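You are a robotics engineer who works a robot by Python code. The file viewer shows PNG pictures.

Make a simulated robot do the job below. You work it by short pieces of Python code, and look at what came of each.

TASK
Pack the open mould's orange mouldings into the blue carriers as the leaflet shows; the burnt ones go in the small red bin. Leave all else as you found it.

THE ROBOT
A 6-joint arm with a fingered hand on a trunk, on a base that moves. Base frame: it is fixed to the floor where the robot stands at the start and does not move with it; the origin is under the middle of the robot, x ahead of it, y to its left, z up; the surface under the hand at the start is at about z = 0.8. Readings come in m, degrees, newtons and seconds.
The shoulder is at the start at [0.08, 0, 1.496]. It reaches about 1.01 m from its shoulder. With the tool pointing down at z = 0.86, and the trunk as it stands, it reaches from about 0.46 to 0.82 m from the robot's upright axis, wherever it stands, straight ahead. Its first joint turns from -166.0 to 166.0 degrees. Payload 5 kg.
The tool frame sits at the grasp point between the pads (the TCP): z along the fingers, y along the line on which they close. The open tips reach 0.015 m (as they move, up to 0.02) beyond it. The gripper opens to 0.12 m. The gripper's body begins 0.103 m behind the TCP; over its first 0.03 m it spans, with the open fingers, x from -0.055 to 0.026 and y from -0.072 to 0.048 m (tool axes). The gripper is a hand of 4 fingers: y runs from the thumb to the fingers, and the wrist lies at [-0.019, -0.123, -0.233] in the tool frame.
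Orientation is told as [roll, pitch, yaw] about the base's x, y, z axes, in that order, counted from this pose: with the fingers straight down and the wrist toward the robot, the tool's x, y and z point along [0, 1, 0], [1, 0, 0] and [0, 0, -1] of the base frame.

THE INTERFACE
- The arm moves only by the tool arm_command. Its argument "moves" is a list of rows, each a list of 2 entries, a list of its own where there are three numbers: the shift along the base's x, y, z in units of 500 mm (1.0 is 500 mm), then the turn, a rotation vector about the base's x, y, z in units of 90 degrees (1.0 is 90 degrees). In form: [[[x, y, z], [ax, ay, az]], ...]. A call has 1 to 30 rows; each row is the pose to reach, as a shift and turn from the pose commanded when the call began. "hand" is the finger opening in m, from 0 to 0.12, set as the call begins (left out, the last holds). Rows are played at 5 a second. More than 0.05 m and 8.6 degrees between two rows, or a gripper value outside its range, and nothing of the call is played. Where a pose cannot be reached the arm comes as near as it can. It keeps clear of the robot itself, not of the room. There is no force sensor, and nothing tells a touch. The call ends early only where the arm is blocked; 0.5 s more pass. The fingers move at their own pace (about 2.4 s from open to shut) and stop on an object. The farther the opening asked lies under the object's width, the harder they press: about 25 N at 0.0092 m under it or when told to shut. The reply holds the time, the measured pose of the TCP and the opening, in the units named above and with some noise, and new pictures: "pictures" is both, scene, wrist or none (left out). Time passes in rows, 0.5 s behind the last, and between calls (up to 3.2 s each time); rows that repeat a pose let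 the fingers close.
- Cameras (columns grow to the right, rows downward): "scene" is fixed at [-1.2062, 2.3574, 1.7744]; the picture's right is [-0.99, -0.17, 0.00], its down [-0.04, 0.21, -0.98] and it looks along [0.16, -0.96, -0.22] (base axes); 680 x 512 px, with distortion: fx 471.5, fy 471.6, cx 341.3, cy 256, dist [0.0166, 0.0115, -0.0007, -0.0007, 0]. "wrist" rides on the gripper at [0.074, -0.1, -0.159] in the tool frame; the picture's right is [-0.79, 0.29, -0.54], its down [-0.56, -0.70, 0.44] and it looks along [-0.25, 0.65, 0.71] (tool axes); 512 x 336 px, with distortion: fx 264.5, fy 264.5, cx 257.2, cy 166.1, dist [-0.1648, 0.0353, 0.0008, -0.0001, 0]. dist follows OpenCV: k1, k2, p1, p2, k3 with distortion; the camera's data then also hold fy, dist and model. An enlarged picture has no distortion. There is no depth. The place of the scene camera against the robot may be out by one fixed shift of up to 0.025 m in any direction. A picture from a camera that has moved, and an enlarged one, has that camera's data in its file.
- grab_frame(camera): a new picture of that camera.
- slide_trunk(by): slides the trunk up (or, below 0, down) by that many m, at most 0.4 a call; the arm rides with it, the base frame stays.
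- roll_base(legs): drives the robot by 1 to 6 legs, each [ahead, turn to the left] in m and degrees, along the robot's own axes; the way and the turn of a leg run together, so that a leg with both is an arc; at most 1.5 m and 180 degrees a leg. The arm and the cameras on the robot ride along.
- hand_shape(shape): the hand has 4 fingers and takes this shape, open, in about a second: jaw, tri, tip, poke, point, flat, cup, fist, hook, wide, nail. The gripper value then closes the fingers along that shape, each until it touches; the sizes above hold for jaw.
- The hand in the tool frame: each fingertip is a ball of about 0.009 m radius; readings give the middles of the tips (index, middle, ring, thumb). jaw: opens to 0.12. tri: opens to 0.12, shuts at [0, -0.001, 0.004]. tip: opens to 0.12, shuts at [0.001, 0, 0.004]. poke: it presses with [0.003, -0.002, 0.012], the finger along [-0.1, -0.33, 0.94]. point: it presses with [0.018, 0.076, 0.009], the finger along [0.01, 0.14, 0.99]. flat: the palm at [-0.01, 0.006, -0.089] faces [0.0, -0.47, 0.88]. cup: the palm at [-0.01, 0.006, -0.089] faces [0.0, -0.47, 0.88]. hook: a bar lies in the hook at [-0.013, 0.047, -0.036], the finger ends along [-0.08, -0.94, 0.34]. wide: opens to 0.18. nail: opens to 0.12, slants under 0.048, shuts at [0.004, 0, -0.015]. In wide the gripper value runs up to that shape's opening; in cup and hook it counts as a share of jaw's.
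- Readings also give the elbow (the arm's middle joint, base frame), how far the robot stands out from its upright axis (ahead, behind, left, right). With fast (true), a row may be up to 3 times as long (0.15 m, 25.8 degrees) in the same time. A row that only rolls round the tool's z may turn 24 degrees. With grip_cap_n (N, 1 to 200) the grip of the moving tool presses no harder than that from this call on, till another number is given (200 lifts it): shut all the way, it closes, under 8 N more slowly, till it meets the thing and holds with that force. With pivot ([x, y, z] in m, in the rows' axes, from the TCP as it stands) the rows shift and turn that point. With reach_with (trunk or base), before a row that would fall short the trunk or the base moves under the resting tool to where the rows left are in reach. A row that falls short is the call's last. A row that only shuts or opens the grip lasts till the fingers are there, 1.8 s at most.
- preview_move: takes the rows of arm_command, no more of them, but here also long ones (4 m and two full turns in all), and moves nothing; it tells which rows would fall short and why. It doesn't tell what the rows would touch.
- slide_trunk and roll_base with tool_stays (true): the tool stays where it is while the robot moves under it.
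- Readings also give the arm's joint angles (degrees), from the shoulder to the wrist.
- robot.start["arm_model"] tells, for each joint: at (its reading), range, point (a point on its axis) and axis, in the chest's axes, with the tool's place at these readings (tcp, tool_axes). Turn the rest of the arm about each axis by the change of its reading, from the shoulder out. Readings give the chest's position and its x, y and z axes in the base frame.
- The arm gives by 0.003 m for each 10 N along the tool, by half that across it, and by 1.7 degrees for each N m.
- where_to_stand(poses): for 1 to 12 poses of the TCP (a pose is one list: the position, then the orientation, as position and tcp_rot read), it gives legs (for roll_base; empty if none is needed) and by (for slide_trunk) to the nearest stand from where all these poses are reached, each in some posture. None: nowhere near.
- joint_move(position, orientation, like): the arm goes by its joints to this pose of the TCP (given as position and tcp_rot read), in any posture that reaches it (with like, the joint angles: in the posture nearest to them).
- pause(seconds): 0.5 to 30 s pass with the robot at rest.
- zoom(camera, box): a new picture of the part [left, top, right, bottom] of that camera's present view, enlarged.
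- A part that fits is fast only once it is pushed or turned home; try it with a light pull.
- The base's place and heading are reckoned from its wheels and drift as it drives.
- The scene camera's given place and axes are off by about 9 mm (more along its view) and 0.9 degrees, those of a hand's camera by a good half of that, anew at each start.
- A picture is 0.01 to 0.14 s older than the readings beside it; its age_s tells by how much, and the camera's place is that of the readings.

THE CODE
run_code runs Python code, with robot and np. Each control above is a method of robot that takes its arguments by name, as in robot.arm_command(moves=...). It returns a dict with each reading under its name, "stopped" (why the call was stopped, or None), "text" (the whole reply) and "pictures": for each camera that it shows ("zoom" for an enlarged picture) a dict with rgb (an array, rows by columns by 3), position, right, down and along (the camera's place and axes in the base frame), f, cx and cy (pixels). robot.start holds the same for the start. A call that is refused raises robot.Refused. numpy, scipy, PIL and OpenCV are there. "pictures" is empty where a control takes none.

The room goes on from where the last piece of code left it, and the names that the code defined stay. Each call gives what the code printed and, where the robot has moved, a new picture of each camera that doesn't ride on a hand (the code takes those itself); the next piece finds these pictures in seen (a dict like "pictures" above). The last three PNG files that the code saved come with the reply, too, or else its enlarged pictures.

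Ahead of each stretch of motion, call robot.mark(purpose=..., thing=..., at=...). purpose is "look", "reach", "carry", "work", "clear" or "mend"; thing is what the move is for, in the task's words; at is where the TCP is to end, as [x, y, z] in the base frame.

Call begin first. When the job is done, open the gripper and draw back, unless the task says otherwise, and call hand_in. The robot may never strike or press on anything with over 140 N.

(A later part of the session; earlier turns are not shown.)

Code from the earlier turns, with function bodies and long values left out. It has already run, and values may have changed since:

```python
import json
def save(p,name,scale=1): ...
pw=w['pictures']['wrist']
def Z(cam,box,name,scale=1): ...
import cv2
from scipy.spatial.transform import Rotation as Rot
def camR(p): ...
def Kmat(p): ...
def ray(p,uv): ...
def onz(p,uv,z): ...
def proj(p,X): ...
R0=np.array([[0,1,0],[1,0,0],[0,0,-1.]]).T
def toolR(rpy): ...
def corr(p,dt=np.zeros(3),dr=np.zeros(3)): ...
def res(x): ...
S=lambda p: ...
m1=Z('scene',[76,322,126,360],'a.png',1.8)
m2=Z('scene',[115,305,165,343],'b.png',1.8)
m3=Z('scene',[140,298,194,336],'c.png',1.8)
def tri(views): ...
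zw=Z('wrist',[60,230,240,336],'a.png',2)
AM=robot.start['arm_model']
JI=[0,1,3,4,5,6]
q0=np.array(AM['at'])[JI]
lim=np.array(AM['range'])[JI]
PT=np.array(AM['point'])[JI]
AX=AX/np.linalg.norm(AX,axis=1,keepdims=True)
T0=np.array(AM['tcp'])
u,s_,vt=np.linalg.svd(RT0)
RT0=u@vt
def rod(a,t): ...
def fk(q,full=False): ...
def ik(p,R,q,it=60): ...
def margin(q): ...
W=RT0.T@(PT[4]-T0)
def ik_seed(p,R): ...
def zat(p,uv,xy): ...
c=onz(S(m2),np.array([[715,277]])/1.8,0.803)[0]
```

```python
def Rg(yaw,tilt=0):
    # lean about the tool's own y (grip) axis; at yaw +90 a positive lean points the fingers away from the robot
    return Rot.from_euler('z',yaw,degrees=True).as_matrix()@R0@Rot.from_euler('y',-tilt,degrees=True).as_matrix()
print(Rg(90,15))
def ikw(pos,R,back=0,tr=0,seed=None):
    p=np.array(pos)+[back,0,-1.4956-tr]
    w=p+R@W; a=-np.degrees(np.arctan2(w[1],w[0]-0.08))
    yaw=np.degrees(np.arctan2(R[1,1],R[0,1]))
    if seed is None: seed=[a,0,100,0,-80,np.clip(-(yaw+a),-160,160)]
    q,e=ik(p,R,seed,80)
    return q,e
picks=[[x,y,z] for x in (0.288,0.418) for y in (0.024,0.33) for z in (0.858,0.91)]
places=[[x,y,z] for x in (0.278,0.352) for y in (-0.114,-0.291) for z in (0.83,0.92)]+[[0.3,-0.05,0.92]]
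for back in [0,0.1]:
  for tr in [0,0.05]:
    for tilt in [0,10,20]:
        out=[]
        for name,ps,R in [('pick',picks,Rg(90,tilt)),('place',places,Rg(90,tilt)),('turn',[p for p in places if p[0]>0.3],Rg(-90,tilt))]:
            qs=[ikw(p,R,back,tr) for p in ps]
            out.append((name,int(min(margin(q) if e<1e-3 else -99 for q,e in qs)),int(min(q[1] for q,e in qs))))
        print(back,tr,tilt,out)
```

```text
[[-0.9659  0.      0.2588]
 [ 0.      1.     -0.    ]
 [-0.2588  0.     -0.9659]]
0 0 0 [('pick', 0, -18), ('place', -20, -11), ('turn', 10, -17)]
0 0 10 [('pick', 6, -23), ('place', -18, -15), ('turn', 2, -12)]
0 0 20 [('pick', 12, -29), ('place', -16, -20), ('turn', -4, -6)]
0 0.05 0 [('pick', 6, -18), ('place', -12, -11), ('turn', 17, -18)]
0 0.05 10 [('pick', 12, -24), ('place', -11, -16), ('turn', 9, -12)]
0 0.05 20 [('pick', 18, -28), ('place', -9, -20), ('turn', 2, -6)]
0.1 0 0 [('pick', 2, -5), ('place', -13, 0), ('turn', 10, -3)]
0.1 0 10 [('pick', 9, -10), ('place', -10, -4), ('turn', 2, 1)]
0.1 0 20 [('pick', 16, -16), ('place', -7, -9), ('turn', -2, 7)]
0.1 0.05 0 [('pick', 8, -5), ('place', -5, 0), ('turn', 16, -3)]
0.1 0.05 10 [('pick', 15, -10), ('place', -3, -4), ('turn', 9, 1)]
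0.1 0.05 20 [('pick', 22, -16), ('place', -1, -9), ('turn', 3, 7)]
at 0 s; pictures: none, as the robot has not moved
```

```python
ys=[0.024,0.086,0.147,0.208,0.269,0.33]
for back in [0,0.1,0.15]:
  for tr in [0,0.06]:
    for tilt in [0,-15]:
        print('back',back,'trunk',tr,'tilt',tilt)
        for x in (0.288,0.355,0.418):
            row=[]
            for y in ys:
                qs=[ikw([x,y,z],Rg(-90,tilt),back,tr) for z in (0.858,0.905)]
                row.append(int(min(margin(q) if e<1e-3 else -99 for q,e in qs)))
            print('   ',x,row,end='')
        qs=[ikw(p,Rg(-90,tilt),back,tr) for p in places]
        print('  place',[int(margin(q)) if e<1e-3 else -99 for q,e in qs],int(min(q[1] for q,e in qs)))
```

```text
back 0 trunk 0 tilt 0
    0.288 [-7, -14, -18, -20, -20, -18]    0.355 [-4, -10, -13, -15, -15, -14]    0.418 [-1, -6, -9, -11, -11, -9]  place [25, 13, 37, 22, 23, 10, 42, 29, 1] -28
back 0 trunk 0 tilt -15
    0.288 [0, -7, -12, -15, -15, -14]    0.355 [5, -2, -6, -9, -10, -9]    0.418 [8, 2, -1, -4, -5, -4]  place [29, 14, 36, 20, 35, 19, 40, 25, 13] -38
back 0 trunk 0.06 tilt 0
    0.288 [0, -5, -9, -10, -10, -8]    0.355 [3, -1, -5, -6, -6, -4]    0.418 [6, 1, -1, -2, -2, 0]  place [33, 21, 48, 32, 30, 19, 51, 38, 9] -28
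back 0 trunk 0.06 tilt -15
    0.288 [7, 0, -4, -6, -7, -5]    0.355 [12, 5, 1, -1, -2, -1]    0.418 [16, 10, 5, 3, 2, 4]  place [32, 24, 43, 30, 42, 29, 50, 35, 20] -37
back 0.1 trunk 0 tilt 0
    0.288 [-3, -8, -11, -13, -13, -11]    0.355 [0, -4, -7, -8, -8, -5]    0.418 [3, 0, -2, -2, -1, 1]  place [22, 10, 41, 28, 22, 10, 38, 25, 2] -14
back 0.1 trunk 0 tilt -15
    0.288 [7, 0, -4, -7, -8, -7]    0.355 [10, 4, 0, -1, -2, -1]    0.418 [13, 8, 5, 3, 3, 4]  place [37, 21, 43, 28, 35, 23, 50, 36, 15] -22
back 0.1 trunk 0.06 tilt 0
    0.288 [5, 0, -3, -4, -4, -1]    0.355 [7, 3, 1, 0, 1, 4]    0.418 [11, 8, 6, 6, 8, -99]  place [30, 18, 49, 36, 30, 18, 46, 34, 10] -14
back 0.1 trunk 0.06 tilt -15
    0.288 [14, 8, 3, 1, 0, 1]    0.355 [18, 12, 8, 6, 5, 7]    0.418 [21, 16, 13, 11, 11, 15]  place [45, 31, 53, 37, 43, 31, 61, 45, 23] -22
back 0.15 trunk 0 tilt 0
    0.288 [0, -5, -8, -9, -9, -7]    0.355 [2, -1, -3, -4, -3, 0]    0.418 [6, 3, 2, 2, 4, -99]  place [22, 10, 38, 26, 22, 10, 37, 25, 4] -7
back 0.15 trunk 0 tilt -15
    0.288 [9, 3, 0, -3, -3, -3]    0.355 [12, 7, 4, 2, 1, 3]    0.418 [15, 12, 9, 8, 8, 11]  place [36, 24, 48, 33, 35, 23, 51, 38, 16] -15
back 0.15 trunk 0.06 tilt 0
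    0.288 [7, 2, 0, -1, 0, 2]    0.355 [10, 7, 5, 4, 6, -99]    0.418 [14, 12, 11, 12, -99, -99]  place [30, 18, 47, 34, 31, 18, 46, 33, 11] -7
back 0.15 trunk 0.06 tilt -15
    0.288 [17, 11, 7, 5, 4, 6]    0.355 [20, 15, 12, 10, 10, 13]    0.418 [23, 19, 17, 16, 17, -99]  place [44, 32, 59, 42, 43, 31, 60, 47, 24] -15
at 0 s; pictures: none, as the robot has not moved
```

```python
cmd_p=np.array([0.502,0.3194,0.9985]); cmd_R=toolR([0,0,0])
def row(p,R):
    return [((np.array(p)-cmd_p)/0.5).tolist(),(Rot.from_matrix(R@cmd_R.T).as_rotvec(degrees=True)/90).tolist()]
def pv(poses):
    r=robot.preview_move(moves=[row(p,R) for p,R in poses]); return r['text']
for y in [0.024,0.086,0.147]:
    print(y,pv([([0.45,y,0.95],Rg(-45)),([0.418,y,0.91],Rg(-90)),([0.418,y,0.858],Rg(-90))]))
print(pv([([0.355,0.27,0.91],Rg(90)),([0.355,0.27,0.858],Rg(90)),([0.355,0.27,0.91],Rg(90)),([0.33,0.0,0.93],Rg(0)),([0.278,-0.114,0.88],Rg(-90)),([0.278,-0.114,0.826],Rg(-90))]))
print(pv([([0.288,0.024,0.91],Rg(0)),([0.288,0.024,0.858],Rg(0)),([0.288,0.024,0.91],Rg(0)),([0.278,-0.114,0.88],Rg(0)),([0.278,-0.114,0.826],Rg(0))]))
print(pv([([0.315,-0.2,0.91],Rg(0)),([0.315,-0.2,0.86],Rg(0)),([0.68,-0.28,0.86],Rg(0)),([0.68,-0.28,0.815],Rg(0))]))
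def rpy(R): return Rot.from_matrix(R@R0.T).as_euler('xyz',degrees=True)
poses=[[0.418,0.147,0.858,0,0,-90],[0.418,0.147,0.91,0,0,-90],[0.355,0.33,0.858,0,0,-90],[0.355,0.208,0.858,0,0,-90],[0.355,0.208,0.91,0,0,-90],[0.418,0.208,0.86,0,0,90],[0.278,-0.114,0.826,0,0,-90],[0.352,-0.291,0.826,0,0,-90],[0.68,-0.28,0.815,0,0,0]]
print(robot.where_to_stand(poses=poses)['text'])
```

```text
0.024 would fall short: row 2 (row 2: joint 5 at its end (1 is at the shoulder); short by 0.004 m and 4.0 degrees; another posture of the arm reaches the last pose; with reach_with the robot looks for a place from which the rows are in reach)
fingertips at the last pose, as now bent (base frame): [[0.426, -0.044, 0.854], [0.404, -0.045, 0.853], [0.382, -0.045, 0.858], [0.418, 0.093, 0.856]]
0.086 would fall short: row 2, 3 (row 2: joint 5 at its end (1 is at the shoulder); short by 0.017 m and 16.0 degrees; another posture of the arm reaches the last pose; with reach_with the robot looks for a place from which the rows are in reach)
fingertips at the last pose, as now bent (base frame): [[0.426, 0.018, 0.854], [0.404, 0.017, 0.853], [0.382, 0.017, 0.858], [0.418, 0.155, 0.856]]
0.147 would fall short: row 2, 3 (row 2: joint 5 at its end (1 is at the shoulder); short by 0.025 m and 23.0 degrees; the last pose is in reach with the trunk moved by 0.05 m; with reach_with the robot looks for a place from which the rows are in reach)
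fingertips at the last pose, as now bent (base frame): [[0.426, 0.079, 0.854], [0.404, 0.078, 0.853], [0.382, 0.078, 0.858], [0.418, 0.216, 0.856]]
would fall short: row 4, 5, 6 (row 4: the arm would meet the robot's body; short by 0.212 m and 70.0 degrees; no clear posture reaches the last pose from here; it does with the base -0.1 m ahead and 0.0 to the left; it does with the tool turned by [-11.0, -11.0, 0.0] degrees about the base axes; with reach_with the robot looks for a place from which the rows are in reach)
fingertips at the last pose, as now bent (base frame): [[0.286, -0.182, 0.822], [0.264, -0.183, 0.821], [0.242, -0.183, 0.826], [0.278, -0.045, 0.824]]
would fall short: row 1, 2, 3, 4, 5 (row 1: the arm would meet the robot's body; short by 0.189 m and 0.0 degrees; another posture of the arm reaches the last pose; with reach_with the robot looks for a place from which the rows are in reach)
fingertips at the last pose, as now bent (base frame): [[0.346, -0.106, 0.822], [0.347, -0.128, 0.821], [0.347, -0.15, 0.826], [0.209, -0.114, 0.824]]
would fall short: row 1, 2, 3 (row 1: the arm would meet the robot's body; short by 0.347 m and 0.0 degrees; another posture of the arm reaches the last pose; with reach_with the robot looks for a place from which the rows are in reach)
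fingertips at the last pose, as now bent (base frame): [[0.748, -0.272, 0.811], [0.749, -0.294, 0.81], [0.749, -0.316, 0.815], [0.611, -0.28, 0.813]]
legs: None
by: None
at 0 s; pictures: scene
```

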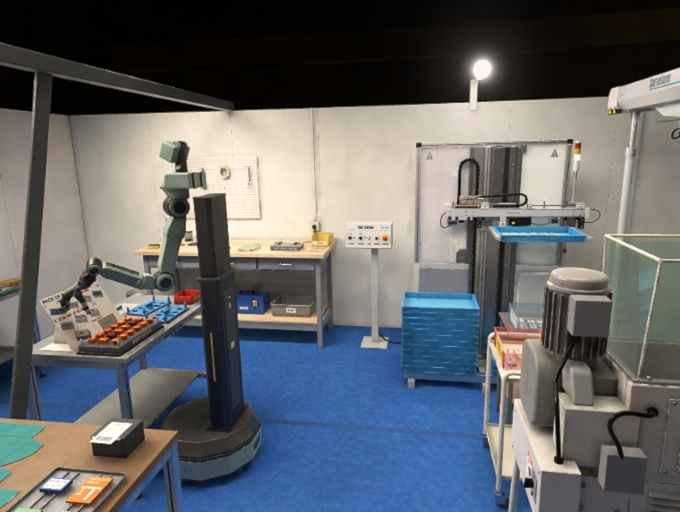

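```python
print('post foot',onz(pw,np.array([[85,400]])/2,0.0))
for back in [0.15,0.17,0.19]:
    tr=0.06
    print('back',back)
    for x,yaw in ((0.288,-60),(0.288,-45),(0.355,-90),(0.418,-90),(0.418,90),(0.355,90)):
        rr=[]
        for y in ys:
            qs=[ikw([x,y,z],Rg(yaw),back,tr) for z in (0.856,0.90)]
            rr.append(int(min(margin(q) if e<1e-3 else -99 for q,e in qs)))
        print('   ',x,yaw,rr,int(qs[0][0][2]))
    qs=[ikw(p,Rg(-90),back,tr) for p in places+[[0.33,-0.5,0.83]]]
    print('  place',[int(margin(q)) if e<1e-3 else -99 for q,e in qs],int(min(q[1] for q,e in qs)))
    for t in [0.06,-0.05,-0.15,-0.2,-0.25]:
        qs=[ikw(p,Rg(0),back,t) for p in [[0.495,-0.31,0.826],[0.68,-0.28,0.815],[0.315,-0.2,0.86],[0.315,-0.2,0.93]]]
        print('  tr',t,[(np.round(q[[1,2,4]]).astype(int).tolist()) if e<1e-3 else -99 for q,e in qs])
o=np.array([0.16,0,-0.06])
print(pv([(np.array(p)+o,R) for p,R in [([0.352,0.3,0.98],Rg(-45)),([0.355,0.27,0.90],Rg(-90)),([0.355,0.27,0.856],Rg(-90)),([0.355,0.27,0.90],Rg(-90)),([0.355,0.208,0.90],Rg(-90)),([0.355,0.147,0.90],Rg(-90)),([0.355,0.0,0.91],Rg(-90)),([0.278,-0.114,0.9],Rg(-90)),([0.278,-0.114,0.826],Rg(-90)),([0.33,-0.5,0.9],Rg(-90)),([0.33,-0.5,0.83],Rg(-90)),([0.288,0.024,0.9],Rg(-60)),([0.288,0.024,0.856],Rg(-60)),([0.288,0.024,0.856],Rg(-45)),([0.35,0.0,0.92],Rg(0)),([0.418,0.208,0.9],Rg(90))]]))
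```

```text
post foot [[0.6629 0.7502 0.    ]]
back 0.15
    0.288 -60 [25, 19, 15, 12, 10, 11] 57
    0.288 -45 [36, 29, 24, 20, 18, 17] 66
    0.355 -90 [11, 7, 5, 5, 7, -99] 16
    0.418 -90 [15, 12, 11, 13, -99, -99] 13
    0.418 90 [20, 24, 28, 32, 37, 43] 45
    0.355 90 [16, 20, 25, 30, 35, 40] 63
  place [30, 18, 47, 34, 31, 18, 46, 33, 11, 38] -7
  tr 0.06 [[34, 30, -38], -99, [-5, 92, -60], [-5, 105, -71]]
  tr -0.05 [[26, 65, -61], -99, [-5, 111, -77], [-2, 120, -88]]
  tr -0.15 [[26, 81, -77], -99, [0, 124, -93], [6, 131, -105]]
  tr -0.2 [[28, 86, -84], [55, 34, -56], [4, 129, -101], [11, 134, -114]]
  tr -0.25 [[31, 91, -90], [54, 44, -65], [9, 133, -110], [18, 137, -122]]
back 0.17
    0.288 -60 [26, 20, 16, 13, 12, 12] 54
    0.288 -45 [37, 30, 25, 21, 19, 19] 63
    0.355 -90 [12, 9, 7, 7, 10, -99] 15
    0.418 -90 [16, 14, 14, -99, -99, -99] 12
    0.418 90 [22, 25, 29, 34, 39, 34] 36
    0.355 90 [17, 21, 26, 30, 35, 40] 58
  place [30, 18, 46, 34, 31, 19, 47, 33, 12, 30] -4
  tr 0.06 [-99, -99, [-3, 90, -59], [-3, 102, -70]]
  tr -0.05 [[29, 60, -59], -99, [-3, 109, -76], [0, 118, -87]]
  tr -0.15 [[29, 77, -75], -99, [2, 121, -92], [8, 128, -104]]
  tr -0.2 [[30, 82, -82], -99, [6, 126, -100], [13, 132, -112]]
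  tr -0.25 [[33, 87, -88], [60, 32, -59], [11, 130, -109], [20, 134, -120]]
back 0.19
    0.288 -60 [27, 21, 17, 15, 14, 14] 50
    0.288 -45 [37, 31, 26, 23, 21, 21] 60
    0.355 -90 [13, 10, 9, 9, -99, -99] 14
    0.418 -90 [18, 16, 17, -99, -99, -99] 11
    0.418 90 [24, 27, 31, 35, 34, 18] 20
    0.355 90 [18, 22, 26, 31, 36, 41] 52
  place [30, 18, 46, 33, 32, 19, 47, 34, 13, 17] -1
  tr 0.06 [-99, -99, [0, 88, -58], [-1, 100, -69]]
  tr -0.05 [[32, 54, -57], -99, [0, 106, -75], [2, 115, -86]]
  tr -0.15 [[31, 72, -73], -99, [4, 119, -91], [10, 125, -103]]
  tr -0.2 [[33, 78, -80], -99, [8, 124, -99], [15, 129, -111]]
  tr -0.25 [[35, 83, -86], -99, [13, 128, -108], [21, 131, -119]]
every row is in reach
fingertips at the last pose, as now bent (base frame): [[0.57, 0.276, 0.836], [0.592, 0.277, 0.835], [0.614, 0.277, 0.84], [0.578, 0.139, 0.838]]
at 0 s; pictures: scene
```

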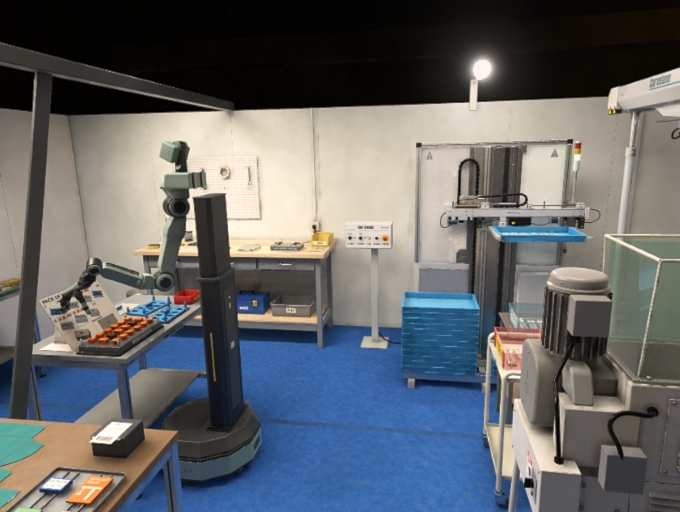

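```python
for i in range(4):
    g=robot.grab_frame(camera='wrist'); p=g['pictures']['wrist']
    print(list(g.keys()),p['position'],p['right'],p['along'])
print(g['text'])
z=robot.zoom(camera='wrist',box=[200,120,340,336]);p=z['pictures']['zoom'];print({k:v for k,v in p.items() if k!='rgb'},p['rgb'].shape,z['text'])
z=robot.zoom(camera='wrist',box=[0,0,512,336]);p=z['pictures']['zoom'];print({k:v for k,v in p.items() if k!='rgb'},p['rgb'].shape,z['text'])
save(p,'a.png',2)
```

```text
['stopped', 'text', 'taken', 'pictures'] [0.4021 0.3933 1.1569] [ 0.2887 -0.7897  0.5412] [ 0.6532 -0.2507 -0.7144]
['stopped', 'text', 'taken', 'pictures'] [0.4021 0.3933 1.1569] [ 0.2887 -0.7897  0.5412] [ 0.6532 -0.2507 -0.7144]
['stopped', 'text', 'taken', 'pictures'] [0.4021 0.3933 1.1569] [ 0.2887 -0.7897  0.5412] [ 0.6532 -0.2507 -0.7144]
['stopped', 'text', 'taken', 'pictures'] [0.4021 0.3933 1.1569] [ 0.2887 -0.7897  0.5412] [ 0.6532 -0.2507 -0.7144]
taken
{'position': array([0.4021, 0.3933, 1.1569]), 'right': array([ 0.2887, -0.7897,  0.5412]), 'down': array([-0.6999, -0.5598, -0.4435]), 'along': array([ 0.6532, -0.2507, -0.7144]), 'f': 377.8, 'cx': 235.4, 'cy': 67.3, 'age_s': 0.099} (333, 512, 3) 1.43 times; it has an f, cx and cy of its own
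{'position': array([0.4021, 0.3933, 1.1569]), 'right': array([ 0.2887, -0.7897,  0.5412]), 'down': array([-0.6999, -0.5598, -0.4435]), 'along': array([ 0.6532, -0.2507, -0.7144]), 'f': 212.5, 'cx': 257.1, 'cy': 165.1, 'age_s': 0.099} (333, 512, 3) 0.80 times; it has an f, cx and cy of its own
at 0 s; pictures: a.png
```

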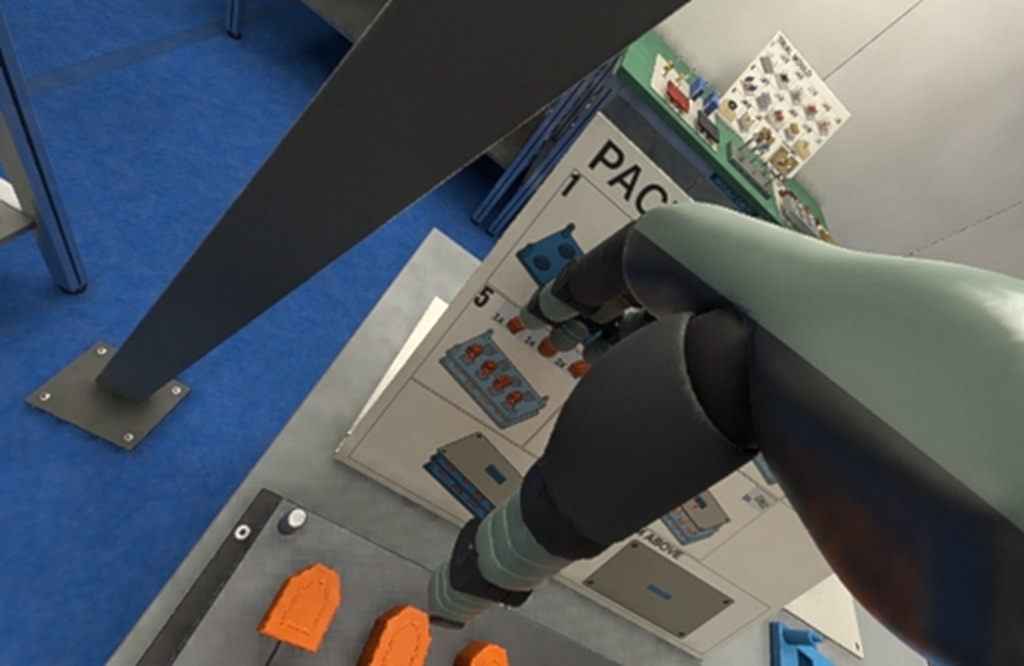

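```python
import time, pickle
def mosaic(cam,box,nx,ny,f=None):
    l,t,r,b=box; tiles=[]
    for j in range(ny):
        for i in range(nx):
            bx=[l+(r-l)*i/nx,t+(b-t)*j/ny,l+(r-l)*(i+1)/nx,t+(b-t)*(j+1)/ny]
            bx=[int(np.floor(bx[0])),int(np.floor(bx[1])),int(np.ceil(bx[2])),int(np.ceil(bx[3]))]
            tiles.append(robot.zoom(camera=cam,box=bx)['pictures']['zoom'])
    if f is None: f=float(np.median([q['f'] for q in tiles]))
    ext=np.array([[-q['cx']/q['f'],-q['cy']/q['f'],(q['rgb'].shape[1]-1-q['cx'])/q['f'],(q['rgb'].shape[0]-1-q['cy'])/q['f']] for q in tiles])
    x0,y0=ext[:,0].min(),ext[:,1].min();x1,y1=ext[:,2].max(),ext[:,3].max()
    Wd,Hd=int((x1-x0)*f)+1,int((y1-y0)*f)+1
    acc=np.zeros((Hd,Wd,3),np.float32);wt=np.zeros((Hd,Wd),np.float32)
    for q in tiles:
        s=f/q['f'];M=np.array([[s,0,-x0*f-s*q['cx']],[0,s,-y0*f-s*q['cy']]])
        im=cv2.warpAffine(q['rgb'].astype(np.float32),M,(Wd,Hd),flags=cv2.INTER_CUBIC,borderMode=cv2.BORDER_REPLICATE)
        m=cv2.warpAffine(np.ones(q['rgb'].shape[:2],np.float32),M,(Wd,Hd),flags=cv2.INTER_LINEAR)
        acc+=im*m[...,None];wt+=m
    out={k:tiles[0][k] for k in ('position','right','down','along')}
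    out.update(rgb=np.clip(acc/np.maximum(wt,1e-3)[...,None],0,255).astype(np.uint8),f=f,cx=-x0*f,cy=-y0*f,cam=cam)
    return out
t=time.time()
V={}
V['w0']=mosaic('wrist',[60,170,460,336],3,2,f=800); print(time.time()-t,V['w0']['rgb'].shape)
t=time.time()
V['s0']=mosaic('scene',[30,275,210,370],2,1,f=2900); print(time.time()-t,V['s0']['rgb'].shape)
ST={'w0':robot.start,'s0':robot.start}
save(V['w0'],'a.png');save(V['s0'],'b.png')
```

```text
4.938209533691406 (615, 1448, 3)
2.689746856689453 (582, 1314, 3)
at 0 s; pictures: a.png, b.png
```

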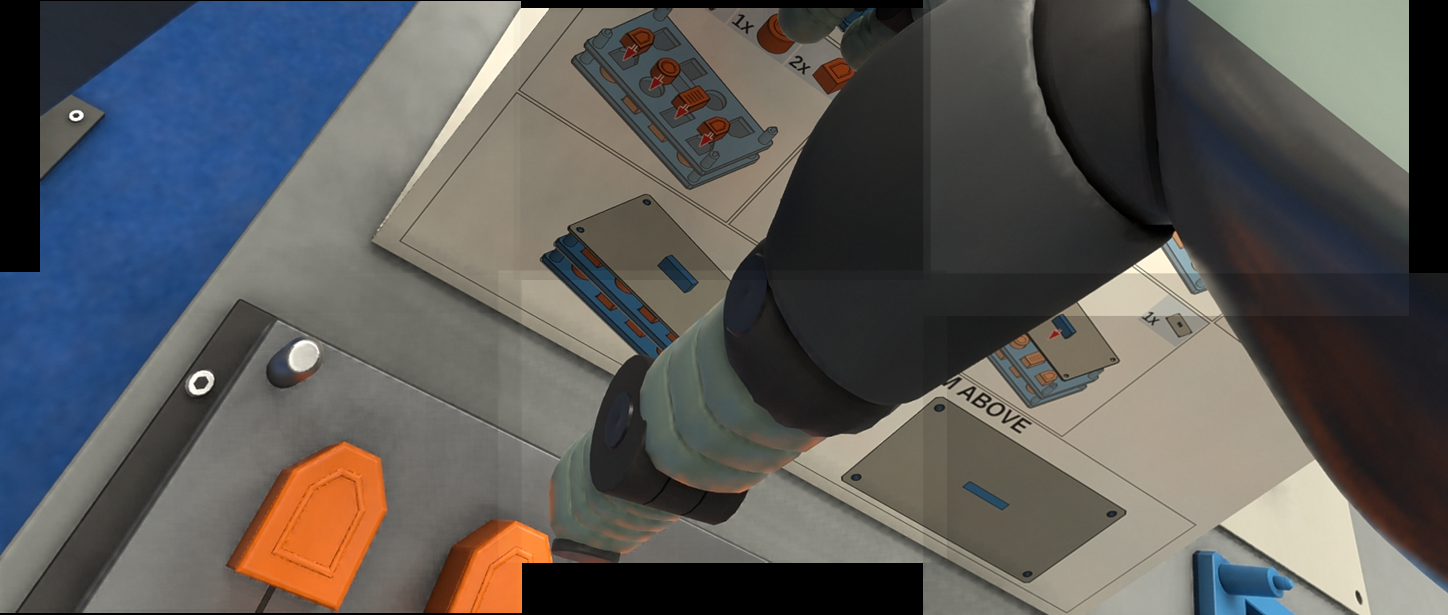

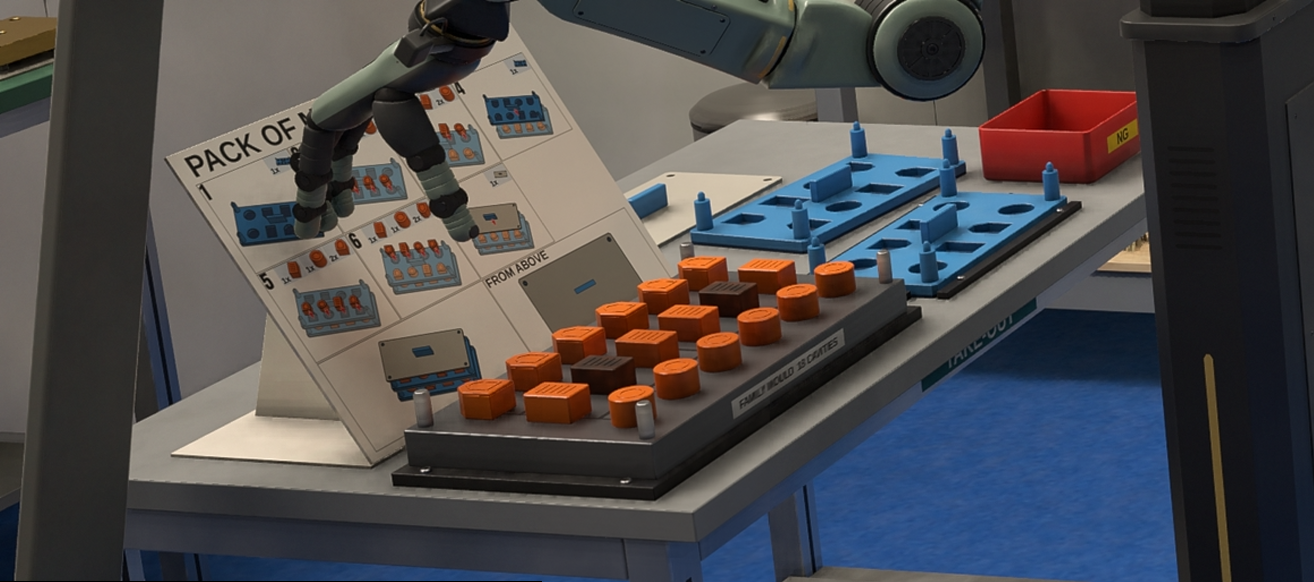

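```python
robot.mark(purpose='reach',thing='burnt moulding',at=[0.355,0.269,0.858])
r=robot.roll_base(legs=[[-0.15,0]]); print(r['text'])
ST['w1']=r
V['w1']=mosaic('wrist',[60,100,460,336],3,3,f=800)
r=robot.slide_trunk(by=0.06); print(r['text'])
r=robot.hand_shape(shape='tip'); print(r['text'])
ST['w2']=ST['s2']=r
V['w2']=mosaic('wrist',[60,100,460,336],3,3,f=800)
V['s2']=mosaic('scene',[30,255,220,370],2,2,f=2900)
save(V['w1'],'a.png');save(V['w2'],'b.png');save(V['s2'],'c.png')
```

```text
time_s: 1.9
position: [0.3495, 0.3185, 0.9992]
tcp_rot: [0.0, -0.1, -0.2]
width: 0.1195
shape: jaw
fingertips: [[0.0083, 0.0676, 0.0036], [-0.0141, 0.069, 0.0054], [-0.0354, 0.0684, -0.0003], [-0.0004, -0.0694, 0.0017]]
joint angles: [-45.1, 9.9, 0.0, 109.0, -25.2, -90.8, 38.3]
elbow: [0.0069, 0.0754, 1.1016]
trunk travel left (down, up): [-0.775, 0.065]
robot x, y, heading: [-0.1525, -0.0033, -0.2]
stands out: [0.593, 0.296, 0.411, 0.338]
chest position: [-0.1522, -0.001, 1.4956]
chest axes: [[1.0, -0.0022, 0.0016], [0.0022, 1.0, -0.0001], [-0.0016, 0.0001, 1.0]]
time_s: 3.1
position: [0.3528, 0.3177, 1.0573]
tcp_rot: [0.0, 0.0, -0.2]
width: 0.1195
shape: jaw
fingertips: [[0.0083, 0.0676, 0.0036], [-0.0141, 0.069, 0.0054], [-0.0354, 0.0684, -0.0003], [-0.0004, -0.0694, 0.0017]]
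joint angles: [-45.1, 9.9, 0.0, 109.0, -25.2, -90.8, 38.3]
elbow: [0.0042, 0.0733, 1.1606]
trunk travel left (down, up): [-0.835, 0.005]
robot x, y, heading: [-0.1524, -0.0033, -0.2]
stands out: [0.595, 0.296, 0.411, 0.338]
chest position: [-0.1516, 0.0001, 1.5545]
chest axes: [[1.0, -0.0022, -0.0002], [0.0022, 1.0, -0.0001], [0.0002, 0.0001, 1.0]]
time_s: 4.0
position: [0.351, 0.3188, 1.0589]
tcp_rot: [0.0, 0.0, -0.2]
width: 0.1126
shape: tip
fingertips: [[-0.0004, 0.0681, 0.0023], [-0.0121, -0.0038, -0.0539], [-0.0334, -0.0075, -0.0605], [0.0001, -0.0704, 0.0028]]
joint angles: [-45.1, 9.9, 0.0, 109.1, -25.2, -90.9, 38.3]
elbow: [0.0049, 0.076, 1.161]
trunk travel left (down, up): [-0.835, 0.005]
robot x, y, heading: [-0.1524, -0.0033, -0.2]
stands out: [0.582, 0.296, 0.411, 0.338]
chest position: [-0.1521, 0.0001, 1.5546]
chest axes: [[1.0, -0.0022, 0.0001], [0.0022, 1.0, -0.0001], [-0.0001, 0.0001, 1.0]]
at 6 s; pictures: scene, a.png, b.png, c.png
```

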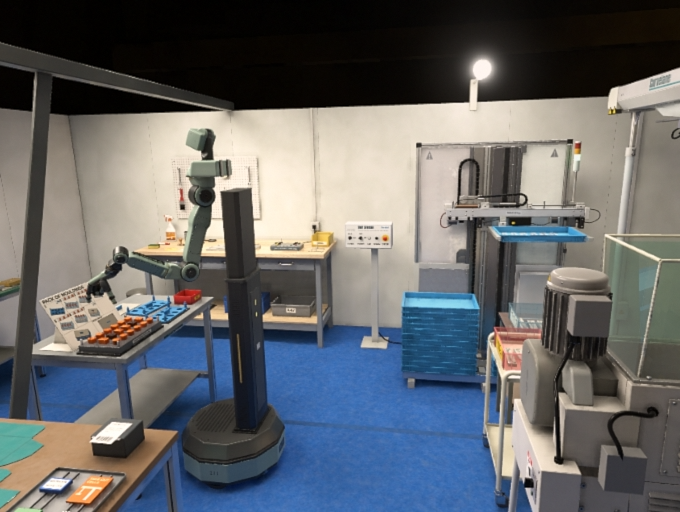

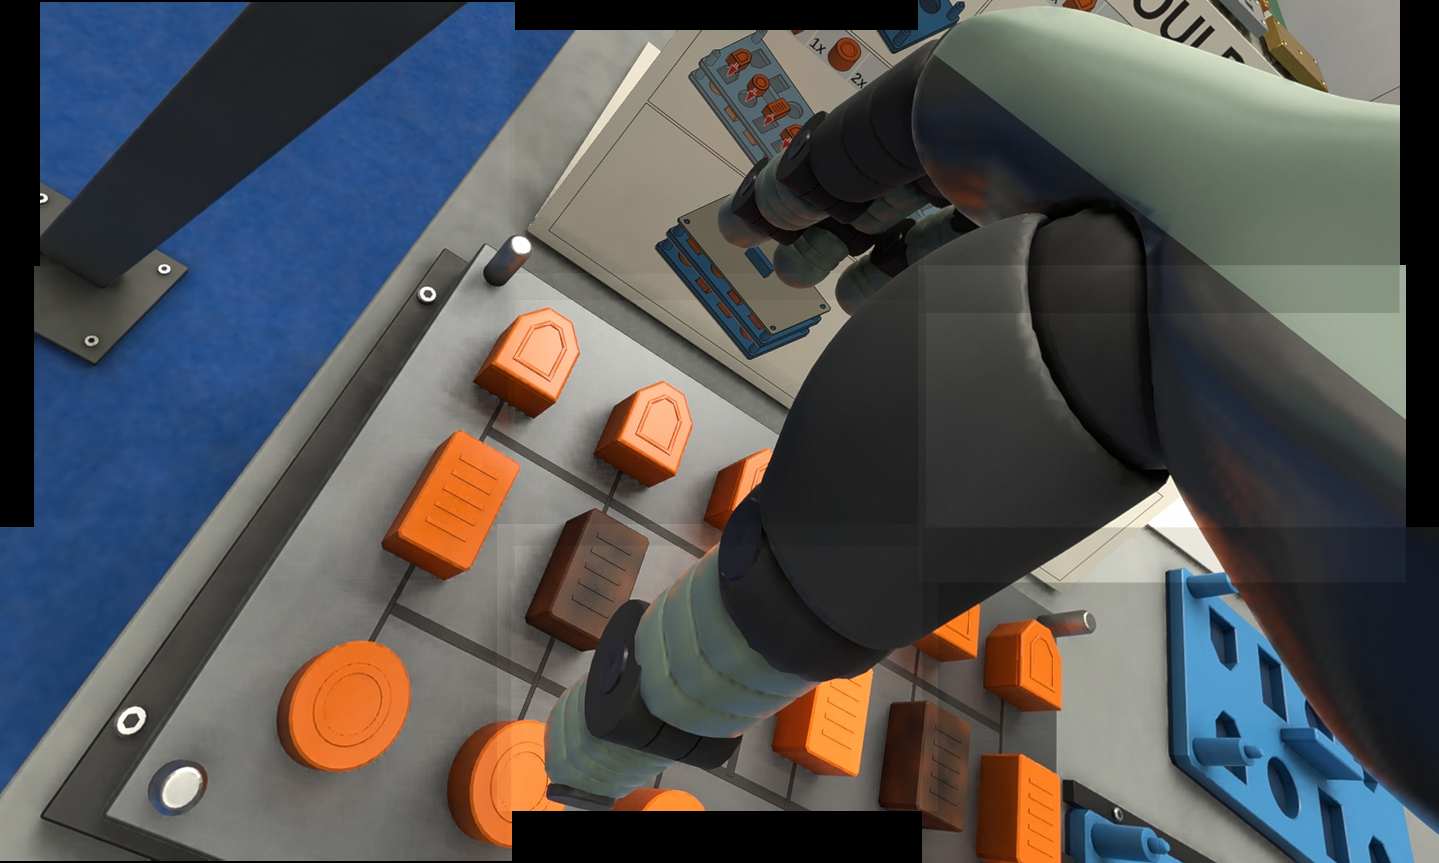

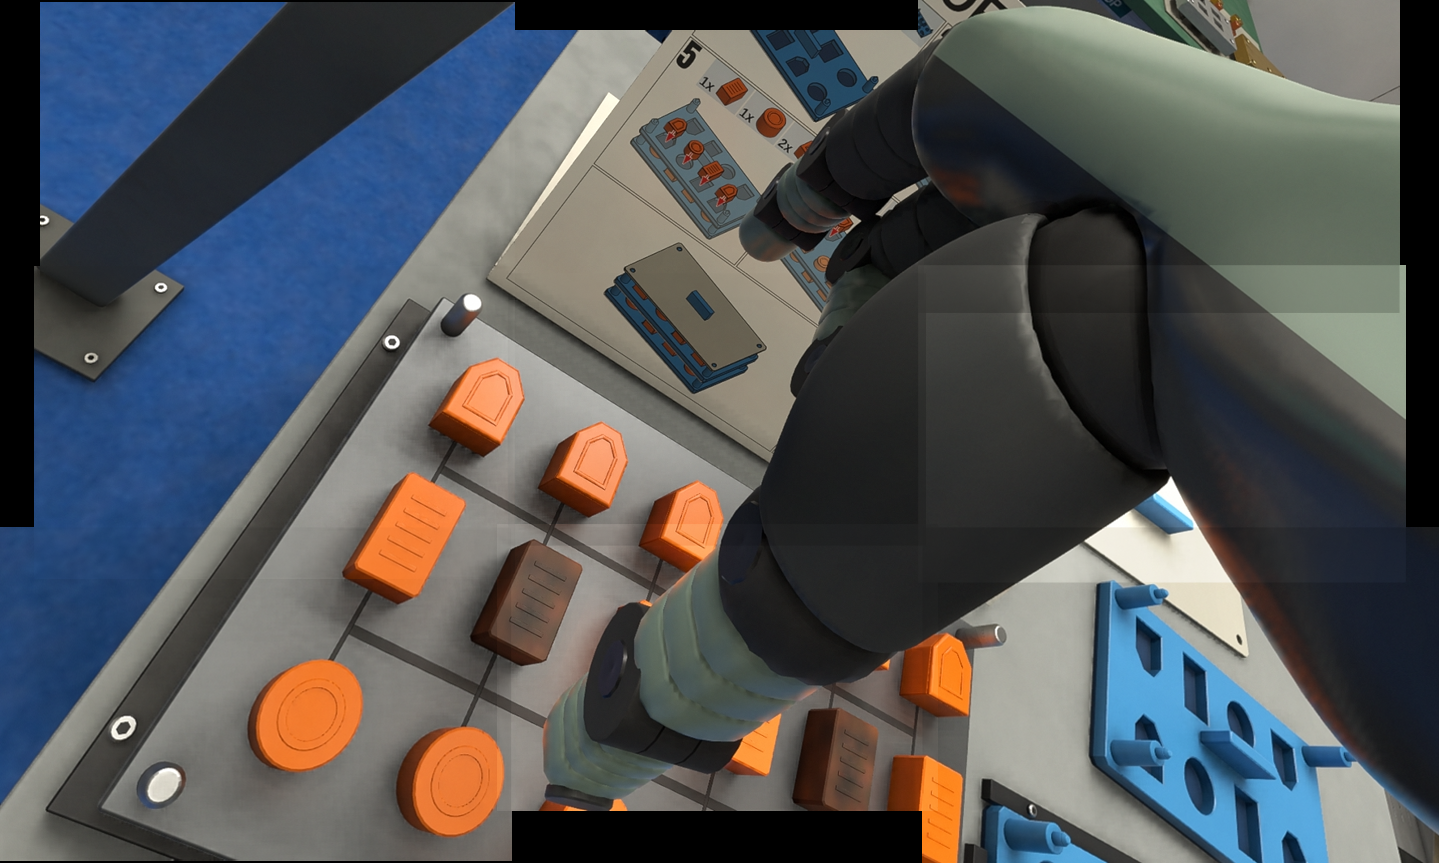

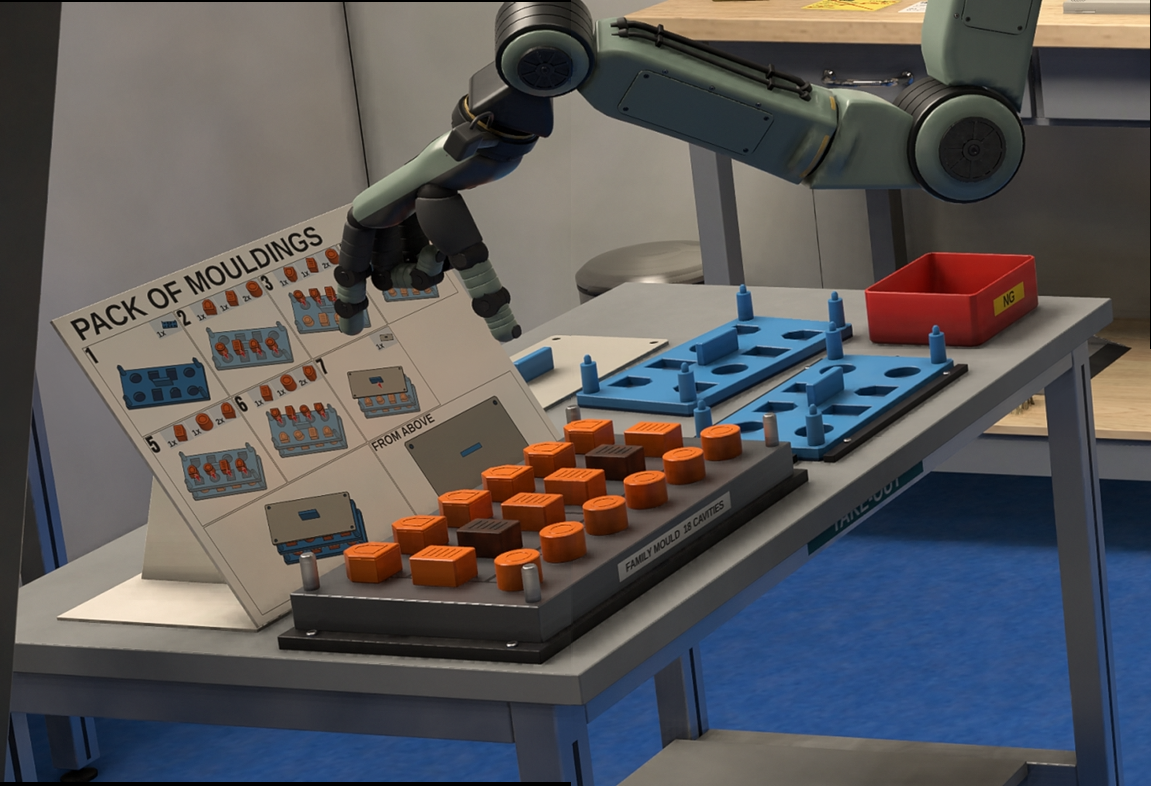

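```python
L=mosaic('scene',[36,282,124,352],2,2,f=6000)
save(L,'a.png')
# rectify the leaflet
print(L['rgb'].shape)
```

```text
(886, 1135, 3)
at 8 s; pictures: a.png
```

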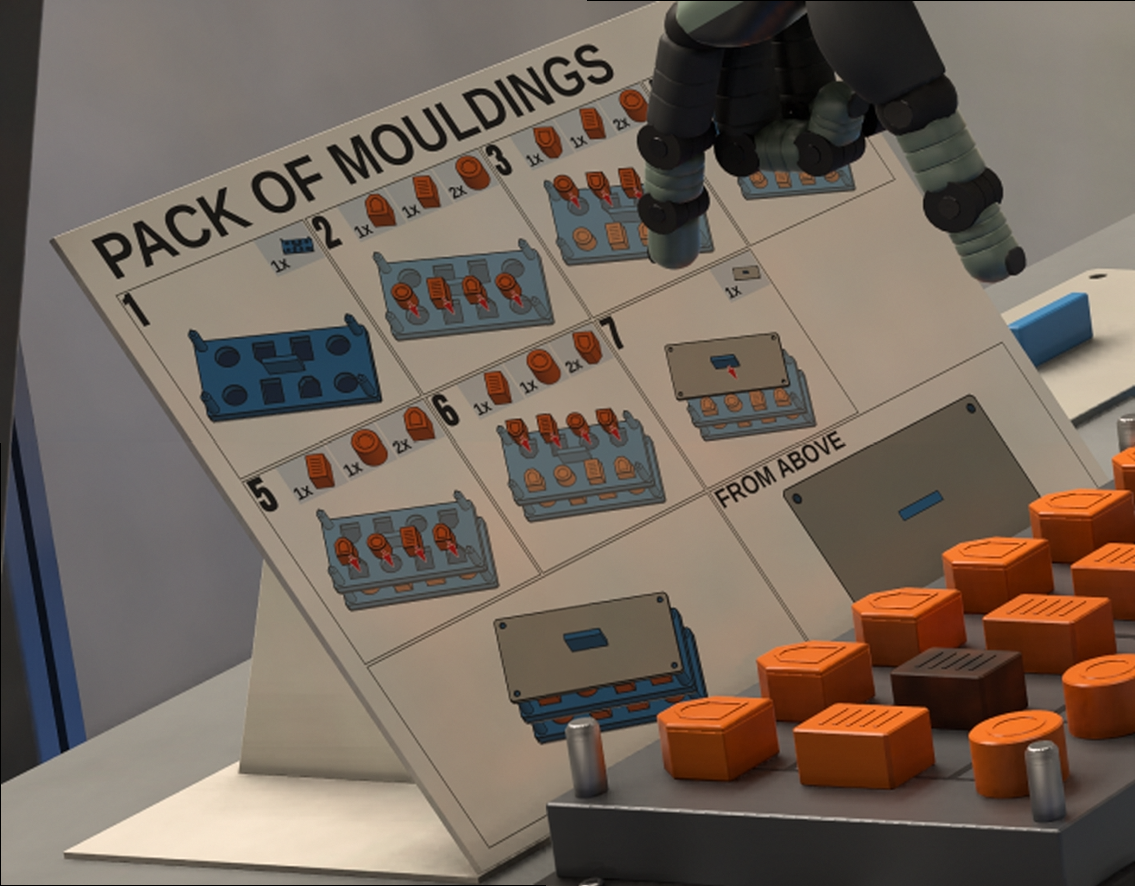

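```python
import re
def pvtips(shift,rv=(0,0,0)):
    r=robot.preview_move(moves=[[(np.array(shift)/0.5).tolist(),list(rv)]])
    return np.array(json.loads(r['text'].split('(base frame): ')[1].split('\n')[0]))
t=time.time()
acc=[]
for k in range(10):
    d=np.ones(3)*k*0.0001
    acc.append(pvtips(d)-d)
tp=np.mean(acc,0); print(tp,time.time()-t)
ft=np.array(ST['w2']['fingertips'])
for yaw in [-0.1,-0.2]:
    print(tp-ft@toolR([0,0,yaw]).T)
print(robot.preview_move(moves=[[[0,0,0],[0,0,0]]]).keys())
```

```text
[[0.4195 0.3181 1.0557]
 [0.3474 0.3062 1.1138]
 [0.3434 0.2853 1.1237]
 [0.2814 0.3184 1.0568]] 2.032494068145752
[[0.3514 0.3187 1.058 ]
 [0.3513 0.3183 1.0599]
 [0.351  0.3186 1.0632]
 [0.3518 0.3182 1.0595]]
[[0.3514 0.3188 1.058 ]
 [0.3513 0.3183 1.0599]
 [0.3511 0.3186 1.0632]
 [0.3518 0.3181 1.0595]]
dict_keys(['stopped', 'text', 'every row is in reach', 'fingertips at the last pose, as now bent (base frame)', 'pictures'])
at 10 s; pictures: scene
```

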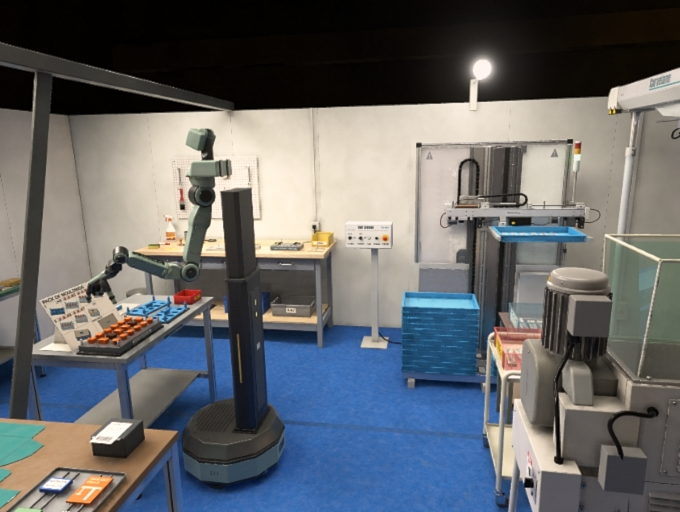

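```python
cmd_p=np.array([0.3513,0.3184,1.0585]); cmd_yaw=-0.15; cmd_R=Rg(cmd_yaw)
LOG=[]
def path(wps,p=None,yaw=None):
    p=cmd_p.copy() if p is None else np.array(p); yaw=cmd_yaw if yaw is None else yaw
    out=[]
    for w in wps:
        q=np.array(w[0],float); y=w[1] if w[1] is not None else yaw; st=w[2] if len(w)>2 else 0.046
        n=int(max(1,np.ceil(np.linalg.norm(q-p)/st-1e-9),np.ceil(abs(y-yaw)/8.4-1e-9)))
        for k in range(1,n+1): out.append((p+(q-p)*k/n,yaw+(y-yaw)*k/n))
        p,yaw=q,y
    return out
def play(pts,hand=None,cap=None,quiet=False,**kw):
    global cmd_p,cmd_yaw,cmd_R,last
    assert len(pts)<=30,len(pts)
    moves=[row(p,Rg(y)) for p,y in pts]
    a=dict(moves=moves,**kw)
    if hand is not None: a['hand']=hand
    if cap is not None: a['grip_cap_n']=cap
    r=robot.arm_command(**a)
    cmd_p,cmd_yaw=pts[-1][0].copy(),pts[-1][1]; cmd_R=Rg(cmd_yaw); last=r
    LOG.append((cmd_p.copy(),cmd_yaw,{k:v for k,v in r.items() if k!='pictures'}))
    if not quiet or r['stopped']:
        print('t',r['time_s'],'cmd',cmd_p,round(cmd_yaw,2),'err mm',np.round((np.array(r['position'])-cmd_p)*1000,1),r['tcp_rot'],'w',r['width'],'tips',r['fingertips'][0],r['fingertips'][3],'J',r['joint angles'],'chest',r['chest position'])
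    if r['stopped']: print('STOPPED',r['stopped'],r['text']); raise RuntimeError('stopped')
    return r
def check(pts):
    t=robot.preview_move(moves=[row(p,Rg(y)) for p,y in pts])['text']
    if 'every row is in reach' not in t: print(t); raise RuntimeError('out of reach')
def go(wps,**kw):
    pts=path(wps); check(pts); return play(pts,**kw)
def snap(name,cam='wrist',box=None,nx=3,ny=3,f=800):
    if box is None: box=[60,60,460,336]
    m=mosaic(cam,box,nx,ny,f); m['cmd']=(cmd_p.copy(),cmd_yaw); m['read']={k:v for k,v in last.items() if k!='pictures'}
    V[name]=m; return m
for k in ('w2','s2'): V[k]['cmd']=(cmd_p.copy(),cmd_yaw); V[k]['read']=ST[k]
go([([0.353,0.295,0.99],-45)],hand=0.042)
snap('w3'); snap('s3','scene',[30,255,220,370],2,2,2900)
go([([0.355,0.269,0.92],-90)])
snap('w4'); snap('s4','scene',[30,255,220,370],2,2,2900)
save(V['w3'],'a.png');save(V['w4'],'b.png');save(V['s4'],'c.png')
```

```text
t 13.8 cmd [0.353 0.295 0.99 ] -45.0 err mm [1.5 0.7 0.2] [0.0, -0.3, -44.9] w 0.0461 tips [0.001, 0.0292, 0.0049] [0.0008, -0.0336, 0.0026] J [-48.9, 16.4, 0.0, 88.2, -38.5, -103.7, 84.0] chest [-0.1516, 0.0005, 1.5546]
t 15.5 cmd [0.355 0.269 0.92 ] -90.0 err mm [ 1.2  0.4 -1.5] [-0.1, -0.1, -90.2] w 0.044 tips [0.0, 0.0298, 0.004] [0.0005, -0.0313, 0.0026] J [-44.0, 28.8, 0.0, 57.0, -27.6, -111.1, 129.8] chest [-0.1515, 0.0003, 1.5546]
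at 15 s; pictures: scene, a.png, b.png, c.png
```

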